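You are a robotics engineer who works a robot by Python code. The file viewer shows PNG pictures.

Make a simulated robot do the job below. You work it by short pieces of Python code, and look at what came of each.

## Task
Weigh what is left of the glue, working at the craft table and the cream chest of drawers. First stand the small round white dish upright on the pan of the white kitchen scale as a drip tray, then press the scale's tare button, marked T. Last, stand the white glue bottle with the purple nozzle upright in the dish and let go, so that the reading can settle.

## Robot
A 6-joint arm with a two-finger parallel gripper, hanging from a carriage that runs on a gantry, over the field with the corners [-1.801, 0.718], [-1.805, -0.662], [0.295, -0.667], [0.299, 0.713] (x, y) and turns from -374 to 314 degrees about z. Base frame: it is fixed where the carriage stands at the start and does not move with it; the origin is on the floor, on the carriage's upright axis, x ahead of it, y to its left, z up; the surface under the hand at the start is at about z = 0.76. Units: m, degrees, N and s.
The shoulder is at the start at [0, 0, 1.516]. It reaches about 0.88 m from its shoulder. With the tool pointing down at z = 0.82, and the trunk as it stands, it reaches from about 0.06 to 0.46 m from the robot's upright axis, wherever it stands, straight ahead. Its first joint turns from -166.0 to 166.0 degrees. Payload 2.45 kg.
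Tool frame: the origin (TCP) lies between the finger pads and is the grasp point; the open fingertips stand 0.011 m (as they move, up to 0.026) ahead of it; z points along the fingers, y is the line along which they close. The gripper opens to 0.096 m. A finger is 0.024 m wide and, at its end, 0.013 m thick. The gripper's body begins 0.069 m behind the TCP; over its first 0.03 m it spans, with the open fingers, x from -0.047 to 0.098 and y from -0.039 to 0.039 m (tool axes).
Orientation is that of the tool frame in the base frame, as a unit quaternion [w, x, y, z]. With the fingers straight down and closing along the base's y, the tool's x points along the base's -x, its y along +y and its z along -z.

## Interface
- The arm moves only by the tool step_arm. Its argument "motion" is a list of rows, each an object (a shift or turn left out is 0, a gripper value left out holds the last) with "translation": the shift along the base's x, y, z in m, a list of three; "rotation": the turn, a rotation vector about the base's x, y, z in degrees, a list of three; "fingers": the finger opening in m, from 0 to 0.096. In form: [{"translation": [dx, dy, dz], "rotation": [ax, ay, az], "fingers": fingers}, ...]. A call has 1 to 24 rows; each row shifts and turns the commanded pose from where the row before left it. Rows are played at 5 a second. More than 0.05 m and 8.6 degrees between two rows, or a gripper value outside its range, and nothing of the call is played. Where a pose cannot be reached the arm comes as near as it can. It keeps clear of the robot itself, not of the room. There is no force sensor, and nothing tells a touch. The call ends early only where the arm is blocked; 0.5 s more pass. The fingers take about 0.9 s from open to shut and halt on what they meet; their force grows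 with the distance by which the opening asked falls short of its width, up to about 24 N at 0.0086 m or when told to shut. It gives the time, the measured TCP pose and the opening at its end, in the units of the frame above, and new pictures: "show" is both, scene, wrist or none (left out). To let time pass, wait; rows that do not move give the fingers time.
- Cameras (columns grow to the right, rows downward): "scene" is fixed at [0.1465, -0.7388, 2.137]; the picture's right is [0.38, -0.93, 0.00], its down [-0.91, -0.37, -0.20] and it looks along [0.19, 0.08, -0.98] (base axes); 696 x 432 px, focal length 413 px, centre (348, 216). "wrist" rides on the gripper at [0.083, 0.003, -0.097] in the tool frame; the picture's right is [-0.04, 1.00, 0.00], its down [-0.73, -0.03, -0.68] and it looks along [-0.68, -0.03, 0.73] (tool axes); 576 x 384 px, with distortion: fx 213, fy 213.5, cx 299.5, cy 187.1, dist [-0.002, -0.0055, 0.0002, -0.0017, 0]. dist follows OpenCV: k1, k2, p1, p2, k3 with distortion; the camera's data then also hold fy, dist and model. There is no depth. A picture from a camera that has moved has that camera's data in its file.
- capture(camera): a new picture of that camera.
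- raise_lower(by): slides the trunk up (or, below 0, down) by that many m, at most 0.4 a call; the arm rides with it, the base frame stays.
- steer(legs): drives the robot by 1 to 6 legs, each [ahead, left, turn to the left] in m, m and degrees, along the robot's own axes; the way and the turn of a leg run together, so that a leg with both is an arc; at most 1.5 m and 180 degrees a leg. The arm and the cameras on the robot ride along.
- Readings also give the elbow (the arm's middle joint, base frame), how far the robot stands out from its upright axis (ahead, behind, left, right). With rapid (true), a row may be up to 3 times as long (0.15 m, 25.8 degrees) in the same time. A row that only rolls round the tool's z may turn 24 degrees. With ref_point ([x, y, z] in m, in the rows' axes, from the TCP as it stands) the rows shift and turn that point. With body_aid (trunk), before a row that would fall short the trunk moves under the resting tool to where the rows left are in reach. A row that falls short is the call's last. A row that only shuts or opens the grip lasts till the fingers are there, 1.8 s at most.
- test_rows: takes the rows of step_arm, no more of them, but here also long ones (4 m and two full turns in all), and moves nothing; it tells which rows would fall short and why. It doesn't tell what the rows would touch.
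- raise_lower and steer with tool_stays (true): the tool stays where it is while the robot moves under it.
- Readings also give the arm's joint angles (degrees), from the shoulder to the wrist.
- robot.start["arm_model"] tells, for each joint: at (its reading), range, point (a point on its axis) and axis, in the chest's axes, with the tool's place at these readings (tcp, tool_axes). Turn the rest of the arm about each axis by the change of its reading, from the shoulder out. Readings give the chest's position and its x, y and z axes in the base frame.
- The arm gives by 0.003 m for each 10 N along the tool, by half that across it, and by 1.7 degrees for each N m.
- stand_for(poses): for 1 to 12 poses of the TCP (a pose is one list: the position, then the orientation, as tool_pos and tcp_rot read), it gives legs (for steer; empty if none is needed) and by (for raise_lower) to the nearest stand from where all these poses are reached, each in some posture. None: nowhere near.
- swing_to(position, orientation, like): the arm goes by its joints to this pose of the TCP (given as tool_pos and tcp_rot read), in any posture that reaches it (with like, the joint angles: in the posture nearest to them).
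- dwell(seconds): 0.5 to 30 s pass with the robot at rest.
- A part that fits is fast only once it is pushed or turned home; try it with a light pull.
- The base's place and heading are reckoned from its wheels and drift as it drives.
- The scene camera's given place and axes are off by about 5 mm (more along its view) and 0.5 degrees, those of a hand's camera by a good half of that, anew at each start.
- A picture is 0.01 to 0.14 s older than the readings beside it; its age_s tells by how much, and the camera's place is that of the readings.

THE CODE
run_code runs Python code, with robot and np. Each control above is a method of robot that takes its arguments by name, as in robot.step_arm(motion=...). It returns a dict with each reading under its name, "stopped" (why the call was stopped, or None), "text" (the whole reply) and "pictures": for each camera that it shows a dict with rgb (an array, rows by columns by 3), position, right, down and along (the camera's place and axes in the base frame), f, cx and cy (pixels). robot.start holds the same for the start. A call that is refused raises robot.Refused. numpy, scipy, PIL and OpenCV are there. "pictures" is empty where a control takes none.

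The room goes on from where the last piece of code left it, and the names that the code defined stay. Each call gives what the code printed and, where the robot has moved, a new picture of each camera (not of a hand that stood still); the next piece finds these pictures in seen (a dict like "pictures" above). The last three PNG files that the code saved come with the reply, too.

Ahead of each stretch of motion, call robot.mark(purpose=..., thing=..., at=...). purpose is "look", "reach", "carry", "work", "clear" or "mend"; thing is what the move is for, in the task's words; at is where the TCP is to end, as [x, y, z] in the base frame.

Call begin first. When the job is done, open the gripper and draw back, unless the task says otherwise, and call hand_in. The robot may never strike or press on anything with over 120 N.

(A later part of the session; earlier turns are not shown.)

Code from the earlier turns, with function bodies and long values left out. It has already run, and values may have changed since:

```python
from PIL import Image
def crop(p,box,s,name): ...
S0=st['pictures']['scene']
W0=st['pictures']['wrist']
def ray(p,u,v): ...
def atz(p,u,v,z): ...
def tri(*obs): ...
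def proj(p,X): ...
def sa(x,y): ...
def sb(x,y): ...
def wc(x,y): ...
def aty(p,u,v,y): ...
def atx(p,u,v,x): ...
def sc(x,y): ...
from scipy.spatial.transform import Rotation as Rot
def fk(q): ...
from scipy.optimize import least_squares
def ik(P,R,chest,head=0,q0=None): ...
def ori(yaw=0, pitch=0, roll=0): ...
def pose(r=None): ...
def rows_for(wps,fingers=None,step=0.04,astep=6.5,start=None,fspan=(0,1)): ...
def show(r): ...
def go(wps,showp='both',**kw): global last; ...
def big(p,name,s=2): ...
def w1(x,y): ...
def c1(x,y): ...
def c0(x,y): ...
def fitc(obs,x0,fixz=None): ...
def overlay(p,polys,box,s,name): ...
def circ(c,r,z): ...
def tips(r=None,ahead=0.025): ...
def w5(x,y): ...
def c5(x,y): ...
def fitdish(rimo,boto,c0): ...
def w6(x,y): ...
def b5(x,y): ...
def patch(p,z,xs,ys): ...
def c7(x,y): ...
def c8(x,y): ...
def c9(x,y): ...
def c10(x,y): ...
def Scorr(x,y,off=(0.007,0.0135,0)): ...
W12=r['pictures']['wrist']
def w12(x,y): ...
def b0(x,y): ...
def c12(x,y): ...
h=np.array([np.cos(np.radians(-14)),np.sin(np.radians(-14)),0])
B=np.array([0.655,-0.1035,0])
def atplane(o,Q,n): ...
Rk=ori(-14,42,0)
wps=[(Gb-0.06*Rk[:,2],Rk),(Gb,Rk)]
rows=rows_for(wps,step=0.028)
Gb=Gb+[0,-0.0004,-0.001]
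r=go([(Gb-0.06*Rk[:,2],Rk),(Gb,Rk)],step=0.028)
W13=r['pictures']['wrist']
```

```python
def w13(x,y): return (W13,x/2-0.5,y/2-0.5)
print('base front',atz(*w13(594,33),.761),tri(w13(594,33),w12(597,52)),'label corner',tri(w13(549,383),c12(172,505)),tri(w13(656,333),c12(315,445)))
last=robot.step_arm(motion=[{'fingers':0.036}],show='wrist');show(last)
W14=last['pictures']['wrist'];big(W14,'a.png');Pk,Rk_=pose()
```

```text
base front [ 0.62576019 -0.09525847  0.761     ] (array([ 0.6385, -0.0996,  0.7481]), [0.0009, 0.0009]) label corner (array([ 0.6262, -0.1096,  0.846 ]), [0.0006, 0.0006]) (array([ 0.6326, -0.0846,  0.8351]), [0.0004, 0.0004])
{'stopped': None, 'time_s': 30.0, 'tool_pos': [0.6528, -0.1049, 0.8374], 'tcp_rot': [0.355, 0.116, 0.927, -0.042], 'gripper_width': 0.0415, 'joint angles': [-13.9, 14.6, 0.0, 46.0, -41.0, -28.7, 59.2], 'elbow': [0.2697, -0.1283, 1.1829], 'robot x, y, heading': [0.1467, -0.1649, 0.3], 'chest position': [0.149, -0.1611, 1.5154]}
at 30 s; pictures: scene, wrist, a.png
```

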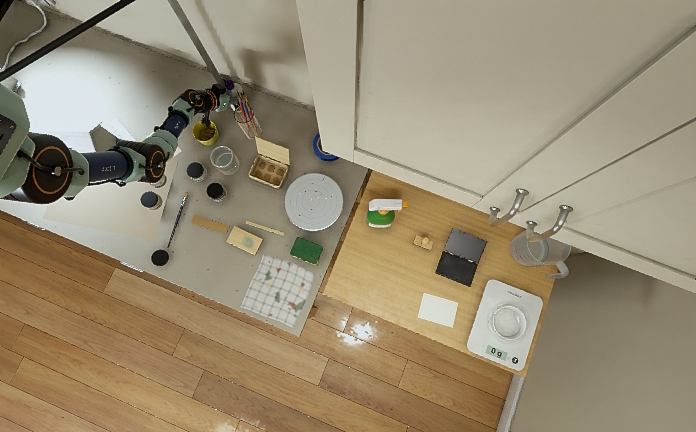

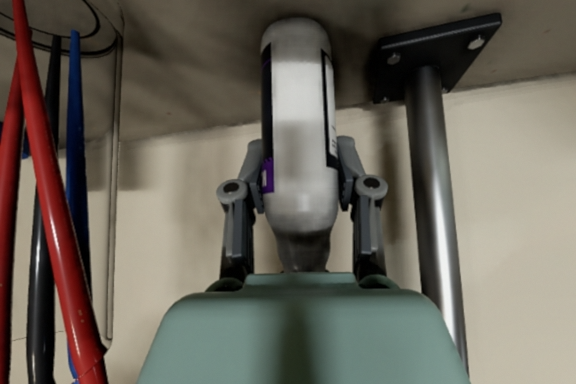

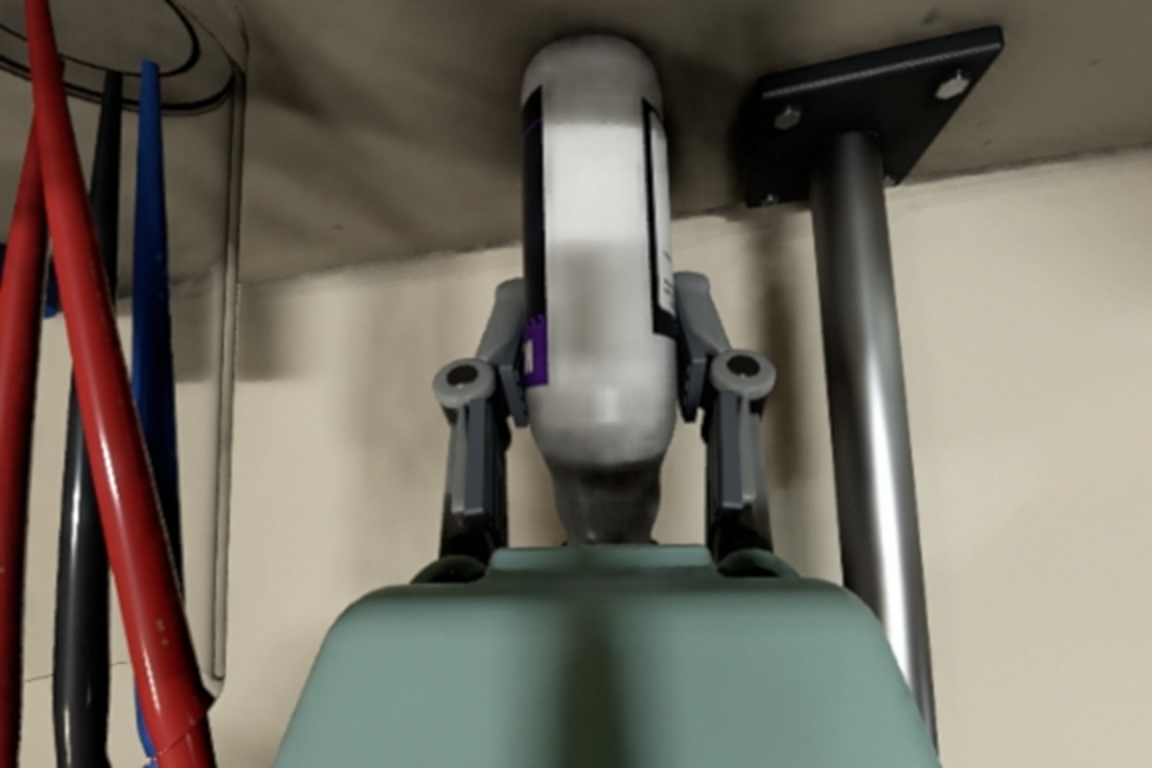

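```python
Rz=lambda a:Rot.from_euler('z',a,degrees=True).as_matrix()
robot.mark(purpose='carry',thing='white glue bottle with the purple nozzle',at=[0.268,-1.172,1.003])
wps=[(Pk+[-0.008,0.002,0.06],Rk_),([0.53,-0.085,1.01],Rz(-3)@Rk_),([0.425,-0.23,1.065],Rz(-22)@Rk_),([0.274,-0.64,1.07],Rz(-58)@Rk_)]
ch=np.array(last['chest position']);q=last['joint angles']
for w in wps:
    o=ik(w[0],w[1],ch,q0=q);q=o[0];print(o)
rows=rows_for(wps,step=0.038);t=robot.test_rows(motion=rows)['text'];print(len(rows),t, last['stands out'])
if 'every row' in t:
    r=go(wps,step=0.038);W15=r['pictures']['wrist'];big(W15,'a.png')
```

```text
(array([-14.9,   6.6,   0. ,  70.1, -28.6, -42.2,  44.6]), 0.0, array([ 0.223, -0.141,  1.168]), array([ 0.501, -0.067,  1.062]))
(array([-26.4, -12.1,   0. , 111.4, -29.4, -69. ,  46.9]), 0.0, array([ 0.114, -0.178,  1.162]), array([ 0.388, -0.042,  1.175]))
(array([ -6.5, -30.2,   0. , 134.3, -28.1, -72.7,  43.6]), 0.0, array([ 0.003, -0.178,  1.191]), array([ 0.305, -0.143,  1.23 ]))
(array([ 76.9,   2.2,   0. , 108.3,   3.6, -68.7,  -4.6]), 0.0, array([ 0.16 , -0.21 ,  1.163]), array([ 0.228, -0.499,  1.235]))
24 every row is in reach [0.537, 0.094, 0.147, 0.126]
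{'stopped': None, 'time_s': 35.2, 'tool_pos': [0.2718, -0.6403, 1.0682], 'tcp_rot': [0.292, 0.547, 0.756, -0.21], 'gripper_width': 0.0414, 'joint angles': [77.6, 1.9, 0.0, 108.0, 4.1, -67.9, -5.7], 'elbow': [0.1582, -0.2073, 1.1616], 'robot x, y, heading': [0.1467, -0.1649, 0.3], 'chest position': [0.1491, -0.161, 1.5154]}
at 35 s; pictures: scene, wrist, a.png
```

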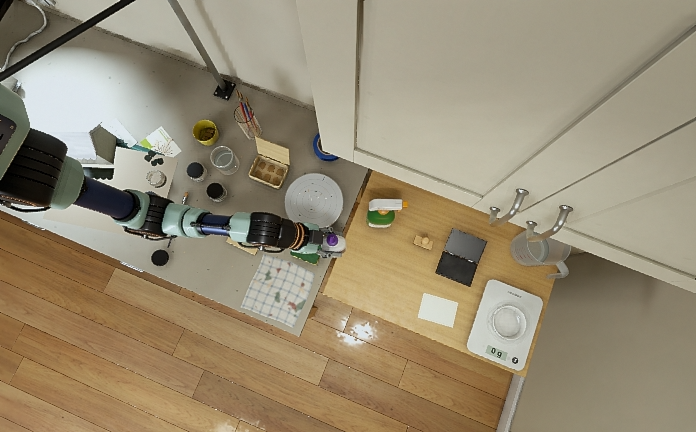

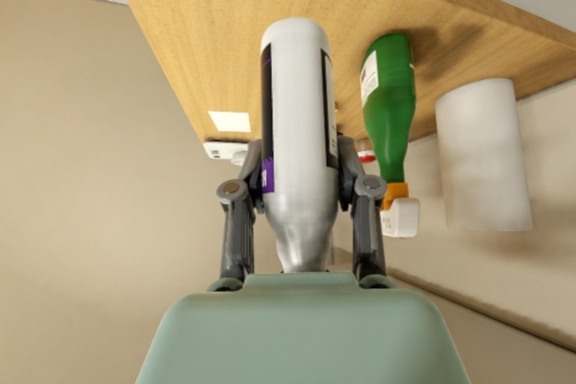

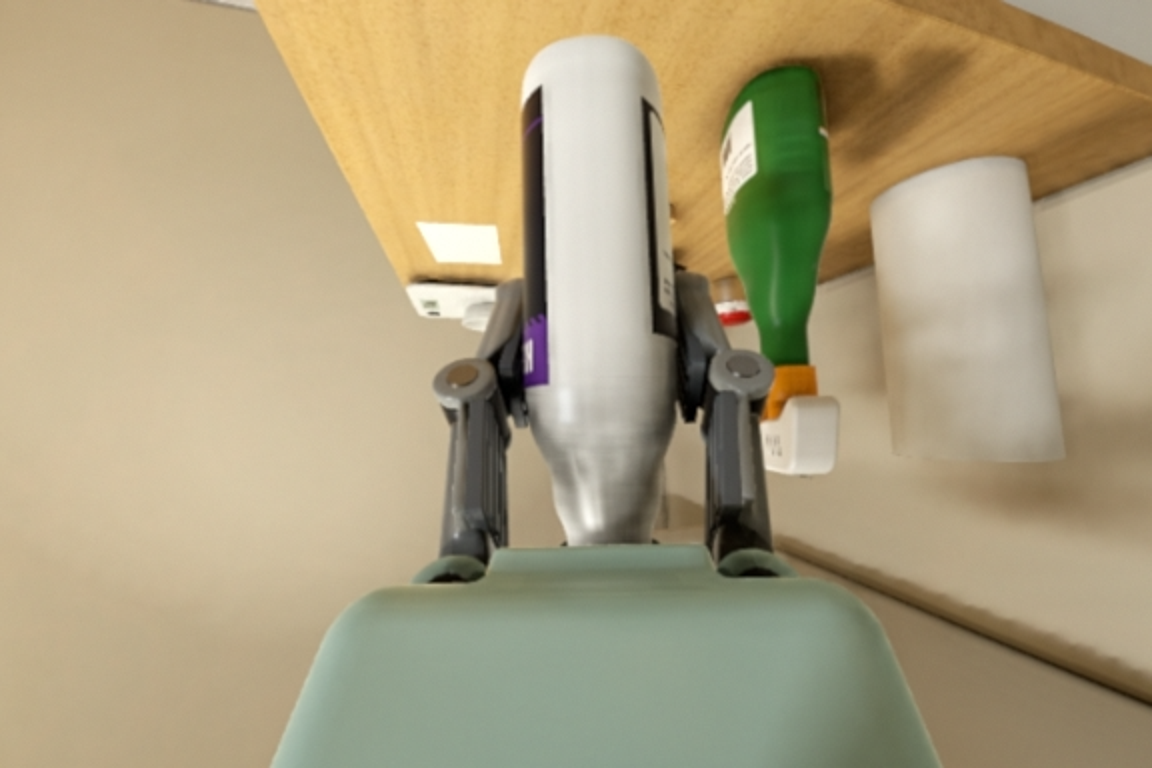

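```python
last=robot.steer(legs=[[-0.049,-0.49,0]]);show(last)
W16=robot.capture(camera='wrist')['pictures']['wrist'];big(W16,'a.png')
Dn=np.array([0.269,-1.175])
overlay(W16,[circ(Dn,.0475,.947),circ(Dn,.0415,.921)],(180,0,440,150),5,'b.png')
```

```text
{'stopped': None, 'time_s': 38.2, 'tool_pos': [0.2219, -1.1364, 1.0669], 'tcp_rot': [0.292, 0.548, 0.755, -0.211], 'gripper_width': 0.0414, 'joint angles': [77.6, 1.9, 0.0, 107.9, 4.0, -67.8, -5.6], 'elbow': [0.1092, -0.7038, 1.1603], 'robot x, y, heading': [0.0994, -0.6542, 0.2], 'chest position': [0.1002, -0.6561, 1.5164]}
at 38 s; pictures: scene, wrist, a.png, b.png
```

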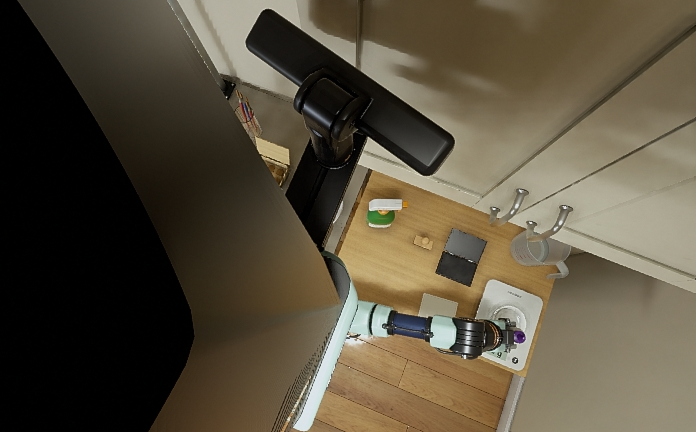

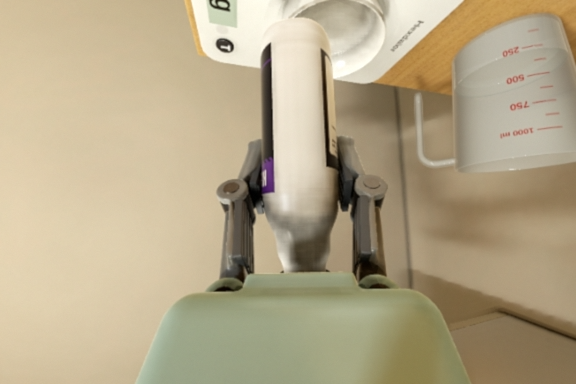

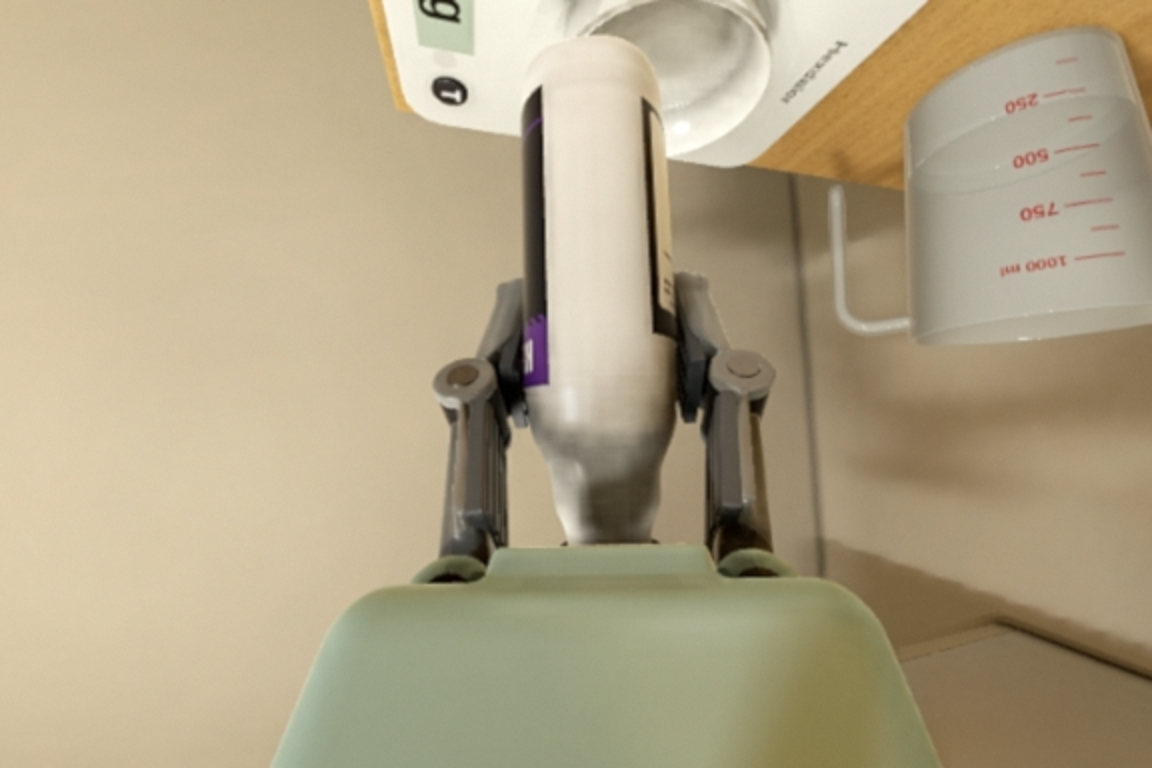

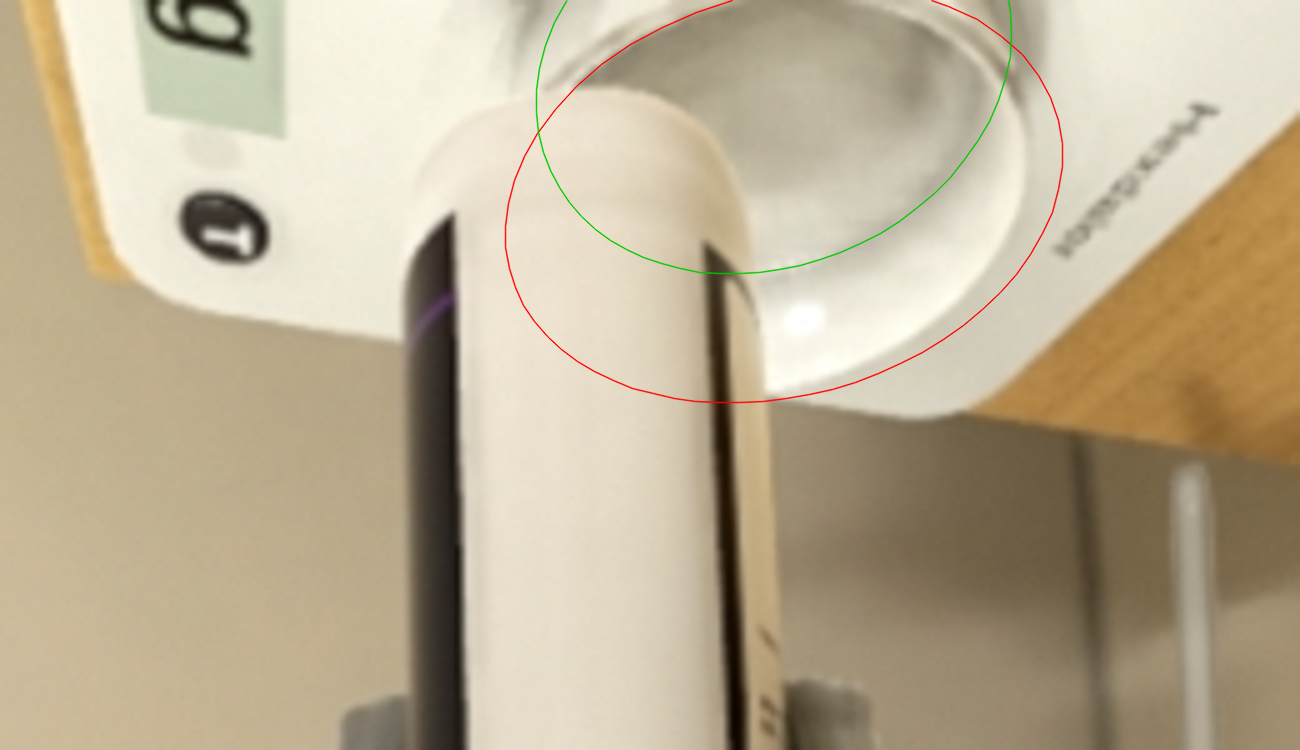

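```python
def c16(x,y): return (W16,180+x/5-0.5,y/5-0.5)
pts=[(770,393),(850,372),(930,325),(995,250),(1027,170),(1015,95),(975,40),(550,88),(620,38)]
for z in (.944,.947,.95): print(z,fitc([c16(*q) for q in pts],[.265,-1.17,.047],z))
print('T now',atz(*c16(228,237),.923))
s=least_squares(lambda x:[np.linalg.norm(atz(*c16(*q),.946)[:2]-x)-.0475 for q in pts],[.265,-1.17]);Dn=s.x;print(Dn)
bT=Rk_.T@(np.array([0.6542,-0.1042,0.761])-Pk);print(bT)
Rp=Rz(-58)@Rk_
Pp=np.r_[Dn,0.9245]-Rp@bT;print(Pp,ik(Pp,Rp,np.array(last['chest position'])))
```

```text
0.944 (array([ 0.266 , -1.179 ,  0.0473]), np.float64(0.001))
0.947 (array([ 0.2643, -1.1755,  0.0463]), np.float64(0.001))
0.95 (array([ 0.2626, -1.172 ,  0.0453]), np.float64(0.001))
T now [ 0.17485306 -1.22856851  0.923     ]
[ 0.26421123 -1.17726703]
[0.05011928 0.00067835 0.05768022]
[ 0.26287571 -1.17645071  1.0009    ] (array([ 72.9,   9. ,   0. ,  86.7,   0.9, -53.7,  -0.9]), 0.0, array([ 0.127, -0.743,  1.172]), array([ 0.217, -1.036,  1.166]))
at 38 s; pictures: none, as the robot has not moved
```

```python
Pp=Pp+[0,0.0008,0]
r=go([(Pp+[-0.002,0.002,0.045],Rp),(Pp+[0,0,0.008],Rp)],step=0.022)
W17=r['pictures']['wrist']
P,R=pose();bb=P+R@bT;print(bb)
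overlay(W17,[circ(Dn,.0475,.946)],(140,0,440,150),4,'a.png');crop(r['pictures']['scene'],(450,270,560,380),8,'b.png')
```

```text
{'stopped': None, 'time_s': 39.9, 'tool_pos': [0.2636, -1.1758, 1.0117], 'tcp_rot': [0.286, 0.553, 0.754, -0.211], 'gripper_width': 0.0414, 'joint angles': [72.8, 8.7, 0.0, 89.1, 0.2, -56.2, -0.4], 'elbow': [0.1266, -0.7416, 1.1733], 'robot x, y, heading': [0.0994, -0.6545, 0.2], 'chest position': [0.1001, -0.6564, 1.5164]}
[ 0.26436477 -1.17644775  0.93529054]
at 40 s; pictures: scene, wrist, a.png, b.png
```

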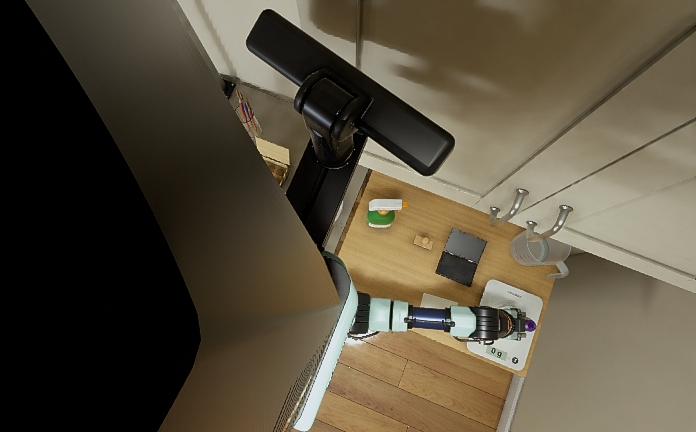

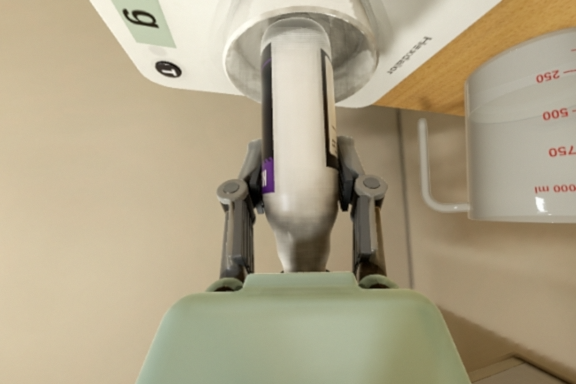

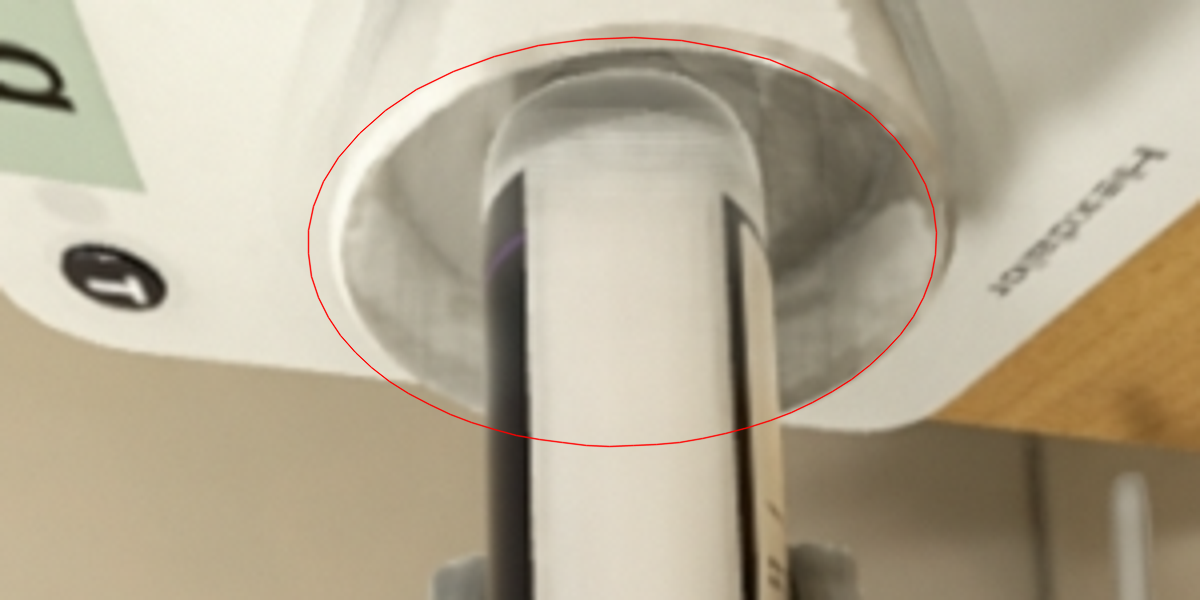

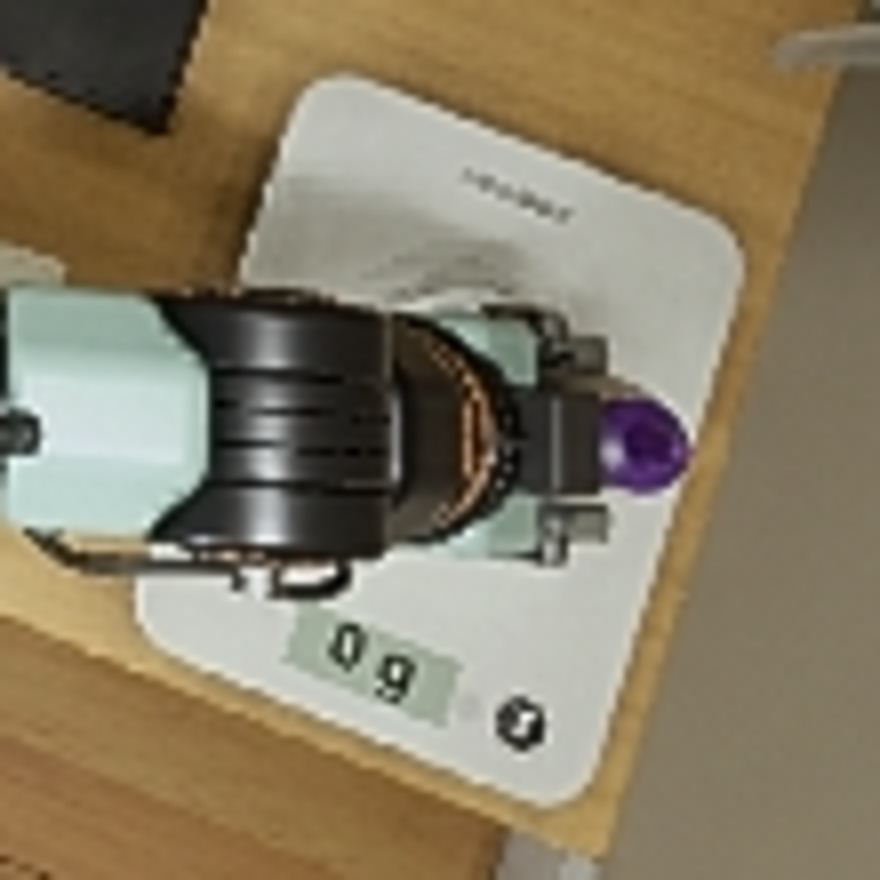

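```python
def c17(x,y): return (W17,140+x/4-0.5,y/4-0.5)
p17=[(329,240),(350,165),(420,92),(520,42),(640,22),(760,38),(870,92),(940,170),(957,235),(930,315),(860,375),(785,412),(480,418),(400,372),(345,305)]
for z in (.942,.946,.949): print(z,fitc([c17(*q) for q in p17],[.265,-1.17,.047],z))
s=least_squares(lambda x:[np.linalg.norm(atz(*c17(*q),x[2])[:2]-x[:2])-.0475 for q in p17],[.265,-1.17,.946]);print(s.x)
dxy=s.x[:2]-bb[:2];print(dxy)
dxy=np.clip(dxy,-0.004,0.004)
last=robot.step_arm(motion=[{'translation':[dxy[0],dxy[1],-0.004]},{'translation':[0,0,-0.0045]},{'translation':[0,0,-0.003]}],show='both');show(last)
W18=last['pictures']['wrist'];crop(W18,(100,0,440,150),4,'a.png');crop(last['pictures']['scene'],(450,270,560,380),8,'b.png')
```

```text
0.942 (array([ 0.2681, -1.1807,  0.0492]), np.float64(0.0011))
0.946 (array([ 0.2663, -1.1749,  0.0469]), np.float64(0.001))
0.949 (array([ 0.265 , -1.1705,  0.0453]), np.float64(0.001))
[ 0.26673502 -1.17631403  0.94501682]
[0.00237025 0.00013372]
{'stopped': None, 'time_s': 40.7, 'tool_pos': [0.2645, -1.1752, 0.9993], 'tcp_rot': [0.286, 0.552, 0.754, -0.21], 'gripper_width': 0.0414, 'joint angles': [72.5, 8.9, 0.0, 86.5, -0.1, -53.8, 0.1], 'elbow': [0.1289, -0.7453, 1.1708], 'robot x, y, heading': [0.0994, -0.6545, 0.2], 'chest position': [0.1001, -0.6565, 1.5164]}
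at 41 s; pictures: scene, wrist, a.png, b.png
```

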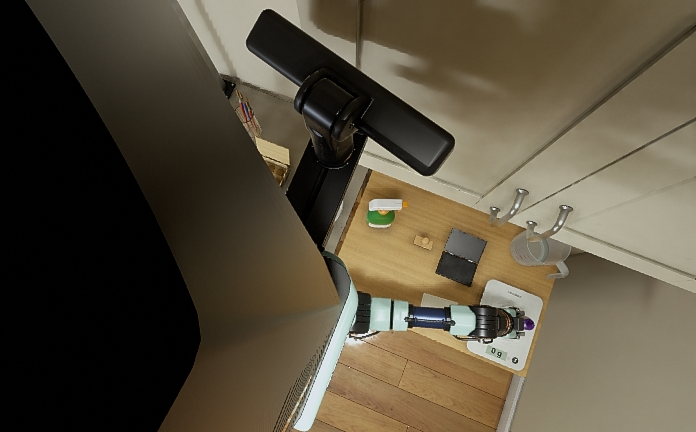

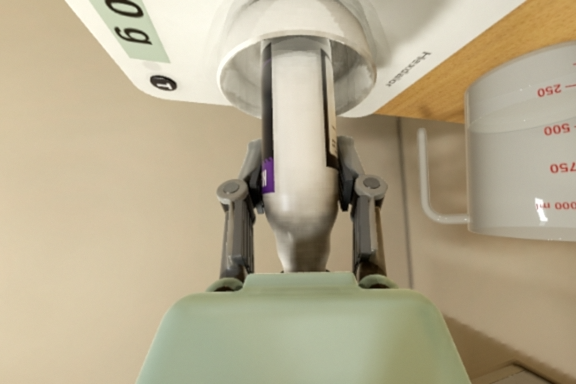

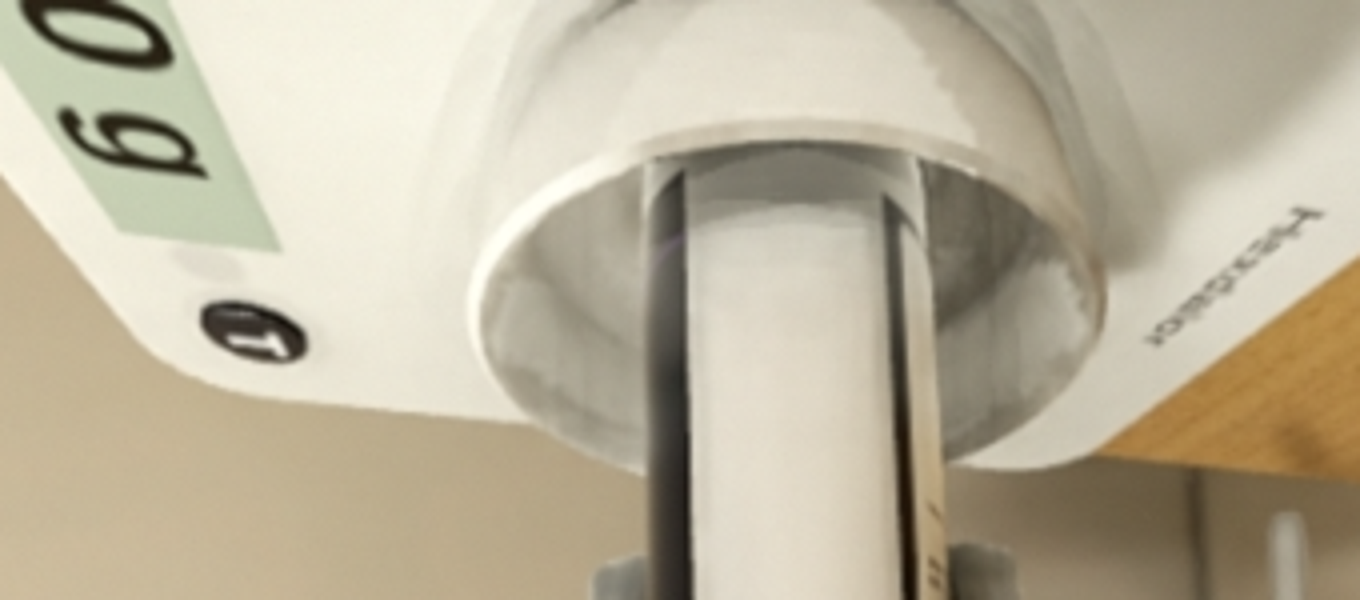

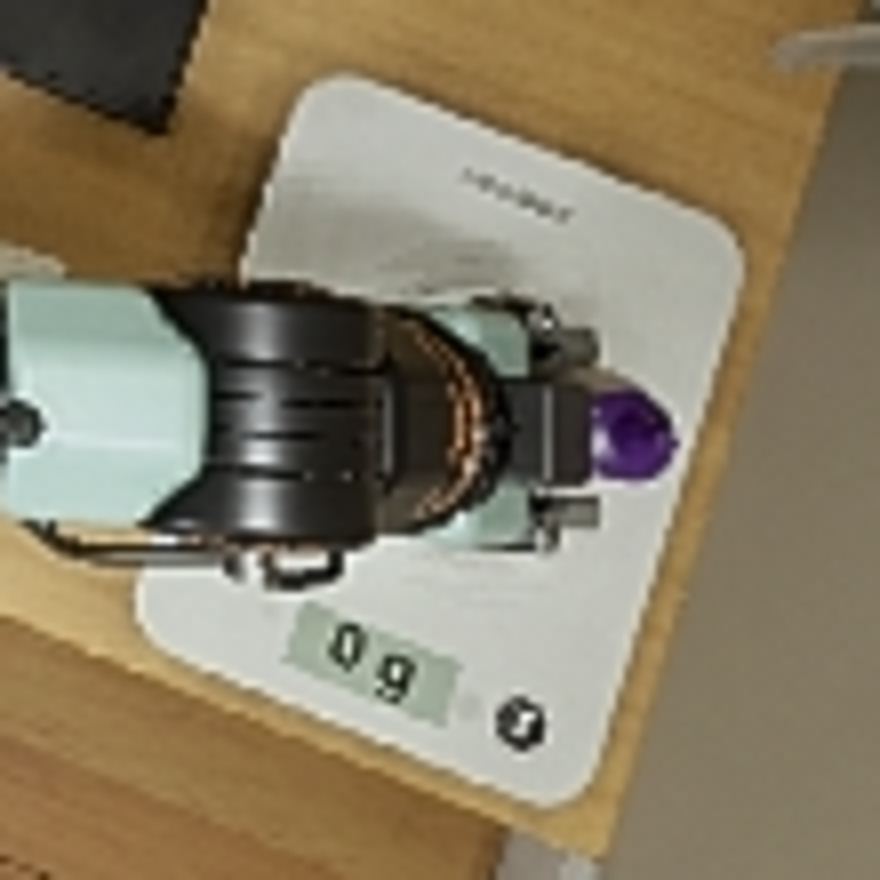

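```python
last=robot.step_arm(motion=[{'translation':[0,0,-0.0025]},{}],show='both');show(last)
W19=last['pictures']['wrist'];crop(W19,(60,0,400,150),4,'a.png');crop(last['pictures']['scene'],(450,270,560,380),8,'b.png')
```

```text
{'stopped': None, 'time_s': 41.2, 'tool_pos': [0.2648, -1.1754, 0.999], 'tcp_rot': [0.288, 0.552, 0.754, -0.21], 'gripper_width': 0.0414, 'joint angles': [72.5, 8.9, 0.0, 86.4, 0.0, -53.6, 0.1], 'elbow': [0.1289, -0.7453, 1.1708], 'robot x, y, heading': [0.0993, -0.6545, 0.2], 'chest position': [0.1001, -0.6566, 1.5165]}
at 41 s; pictures: scene, wrist, a.png, b.png
```

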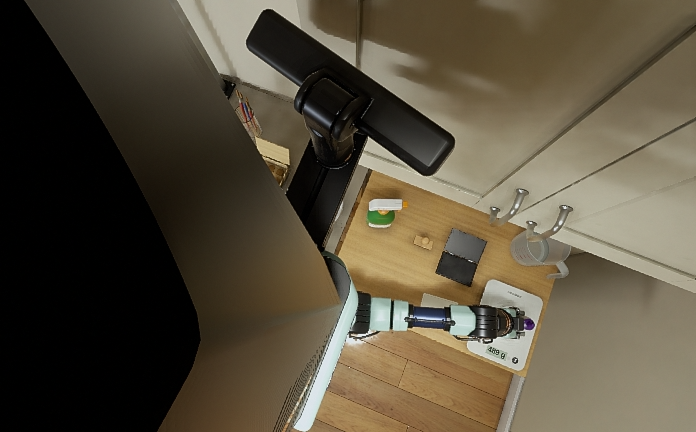

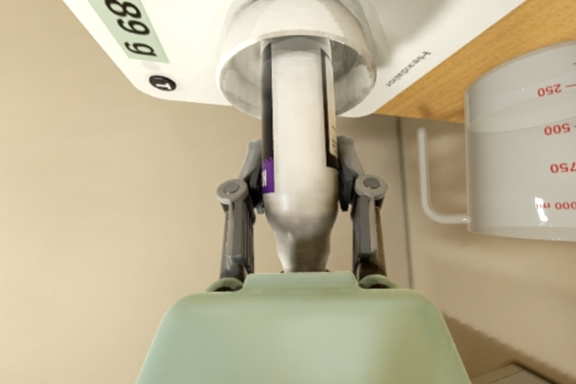

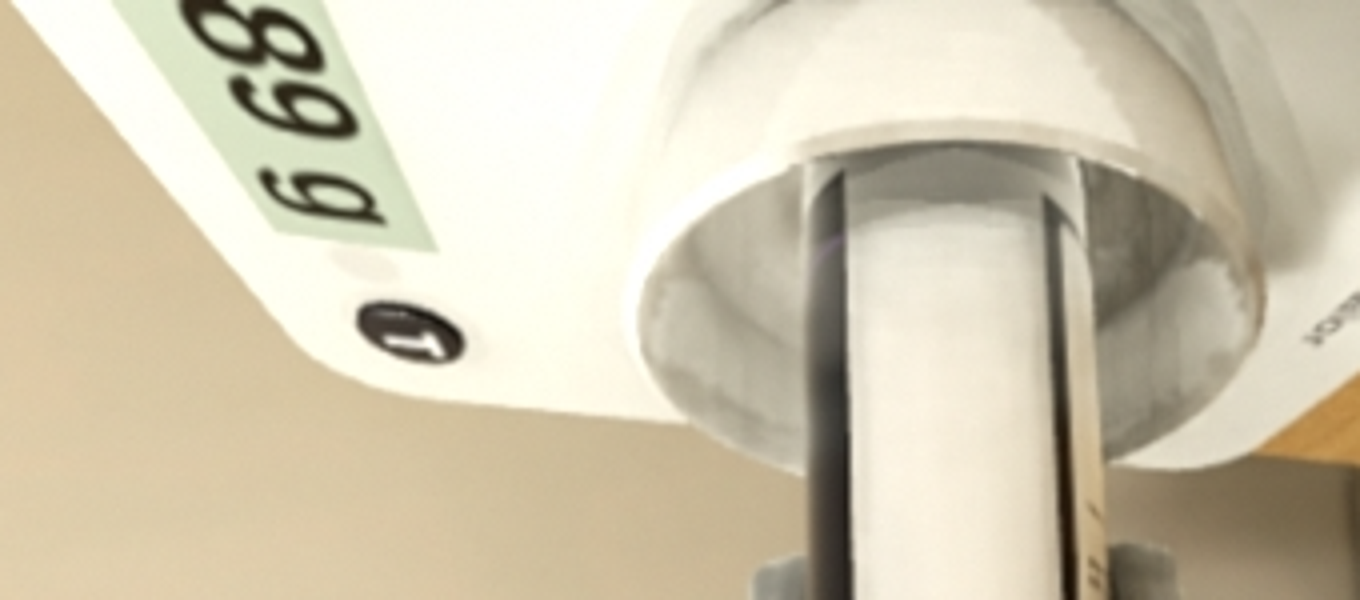

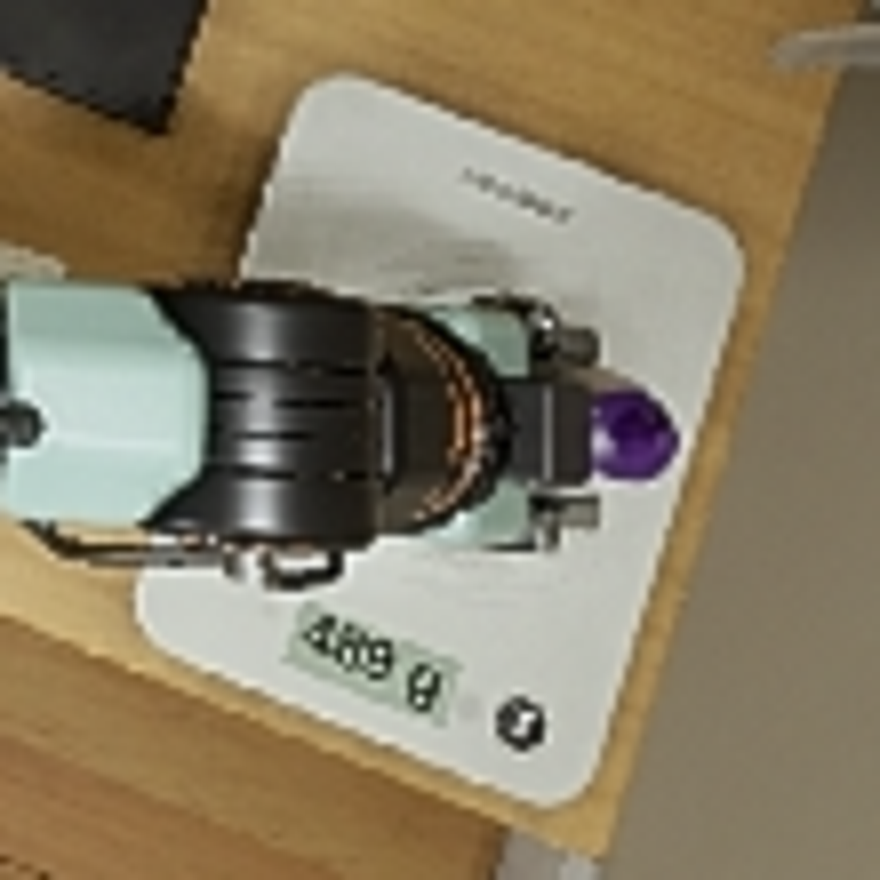

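```python
P,R=pose();back=-R[:,2]
robot.mark(purpose='clear',thing='white glue bottle with the purple nozzle',at=(P+0.16*back).round(4).tolist())
rows=[{'translation':[0,0,0.001],'fingers':0.05},{'fingers':0.076}]+[{'translation':(d*back).tolist()} for d in (0.02,0.035,0.04,0.04,0.025)]
t=robot.test_rows(motion=rows)['text'];print(t)
if 'every row' in t:
    last=robot.step_arm(motion=rows);show(last)
    last=robot.dwell(seconds=2.0)
    W20=robot.capture(camera='wrist')['pictures']['wrist'];S20=robot.capture(camera='scene')['pictures']['scene']
    big(W20,'a.png');crop(S20,(450,270,560,380),8,'b.png')
```

```text
every row is in reach
{'stopped': None, 'time_s': 43.3, 'tool_pos': [0.2351, -1.0755, 1.1176], 'tcp_rot': [0.288, 0.552, 0.754, -0.21], 'gripper_width': 0.0761, 'joint angles': [72.4, -4.3, 0.0, 124.7, -0.1, -78.6, 0.1], 'elbow': [0.104, -0.6683, 1.1595], 'robot x, y, heading': [0.0994, -0.6546, 0.2], 'chest position': [0.1002, -0.6566, 1.5164]}
at 45 s; pictures: scene, wrist, a.png, b.png
```

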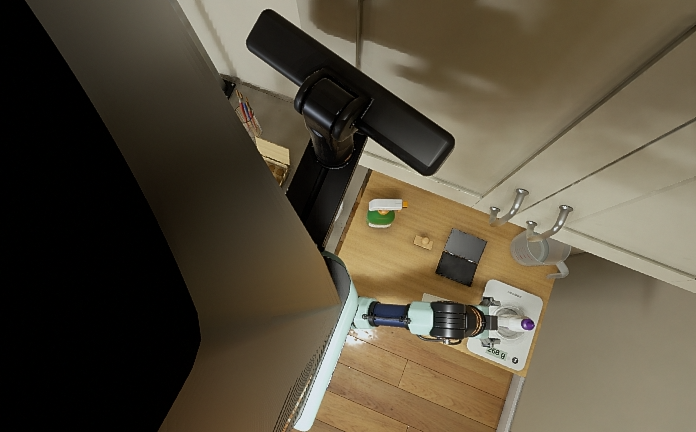

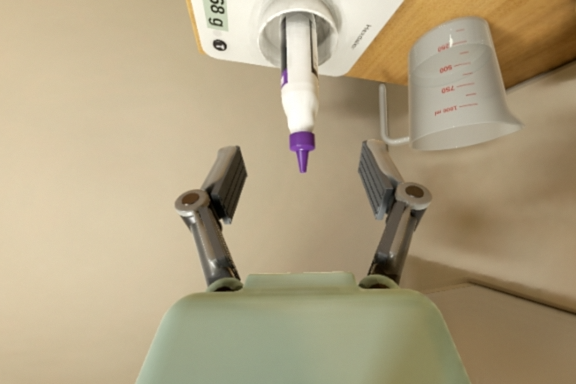

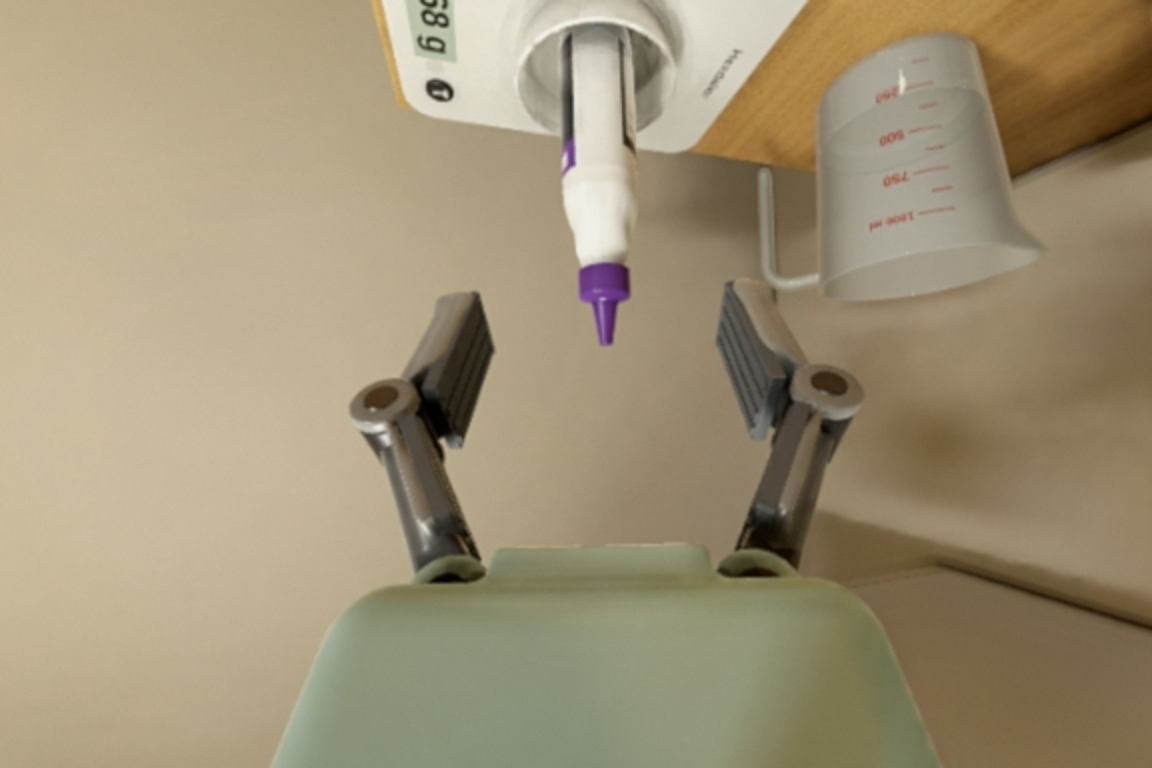

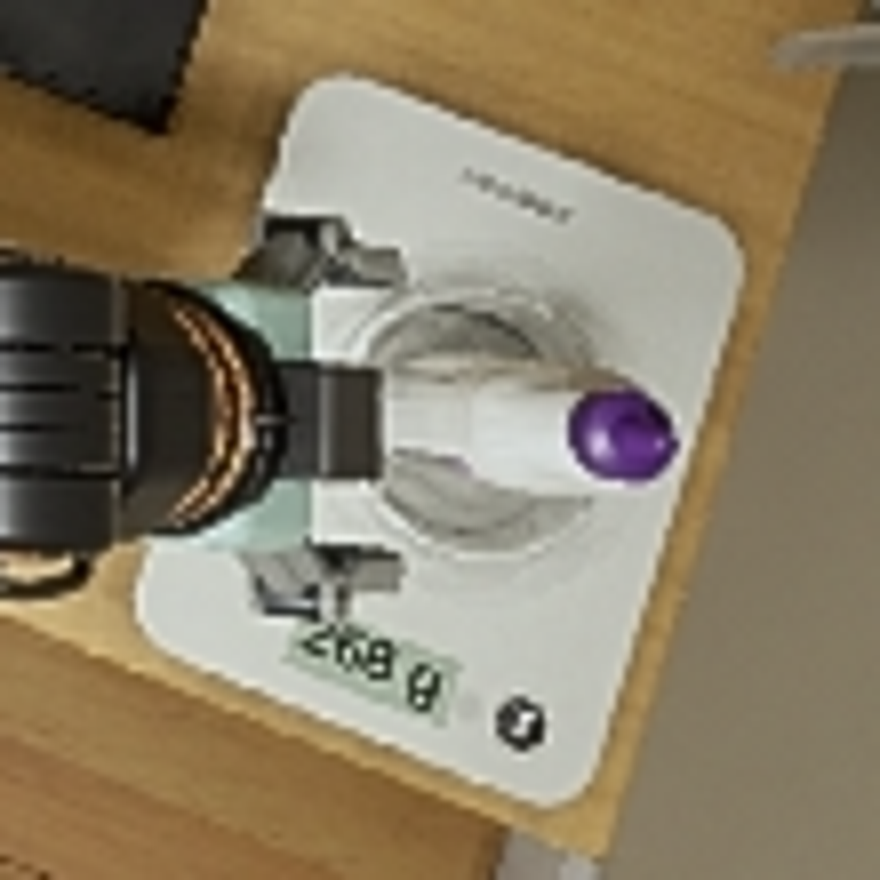

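```python
last=robot.dwell(seconds=1.5)
S21=robot.capture(camera='scene')['pictures']['scene'];crop(S21,(470,300,550,375),10,'a.png')
a=S0['rgb'][60:340,130:580];b=r15=None
Sx=r['pictures']['scene']
Image.fromarray(np.vstack([S0['rgb'][170:390,340:600],S21['rgb'][170:390,340:600]])).resize((780,1320),Image.BICUBIC).save('b.png')
```

```text
at 47 s; pictures: scene, wrist, a.png, b.png
```

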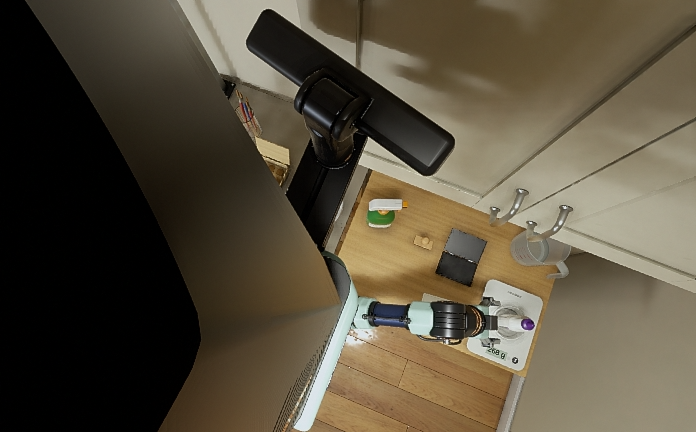

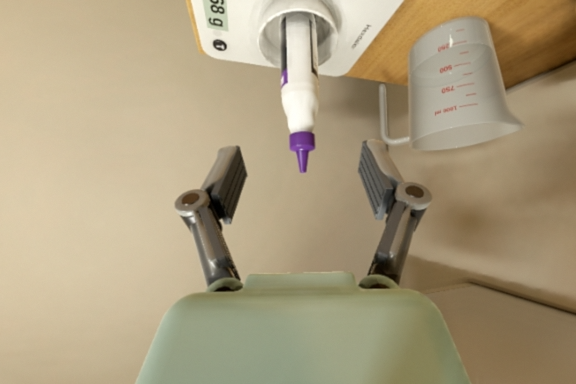

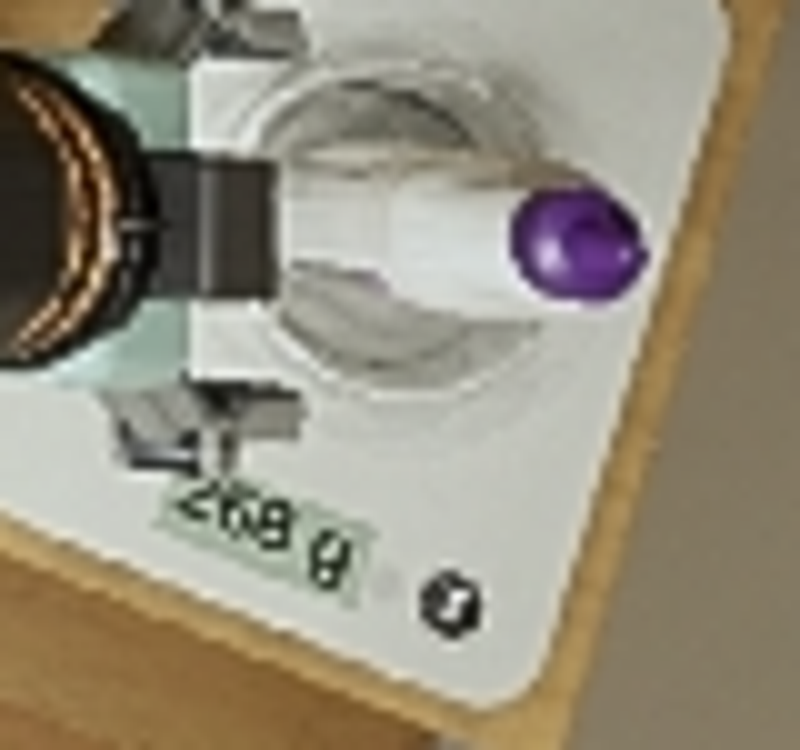

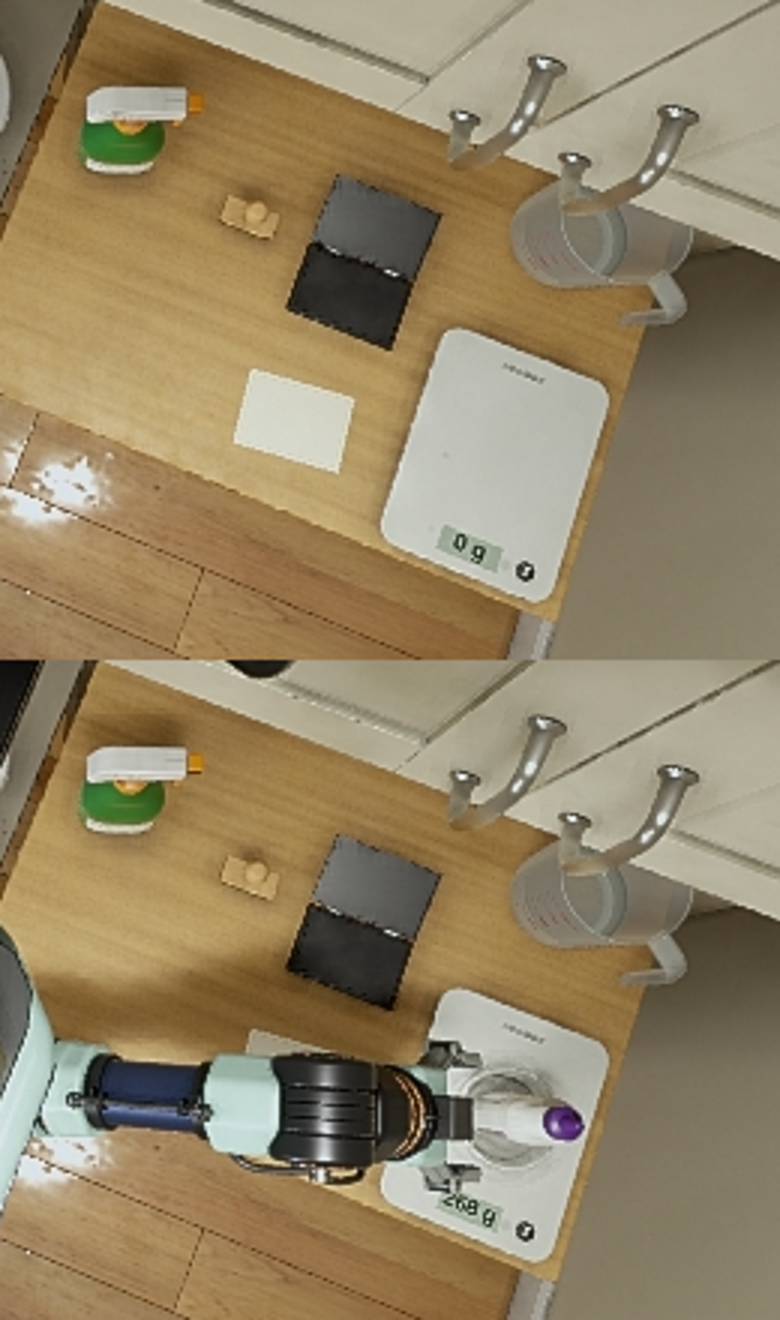

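Request:
hand_in()

```text
Handed in.
```

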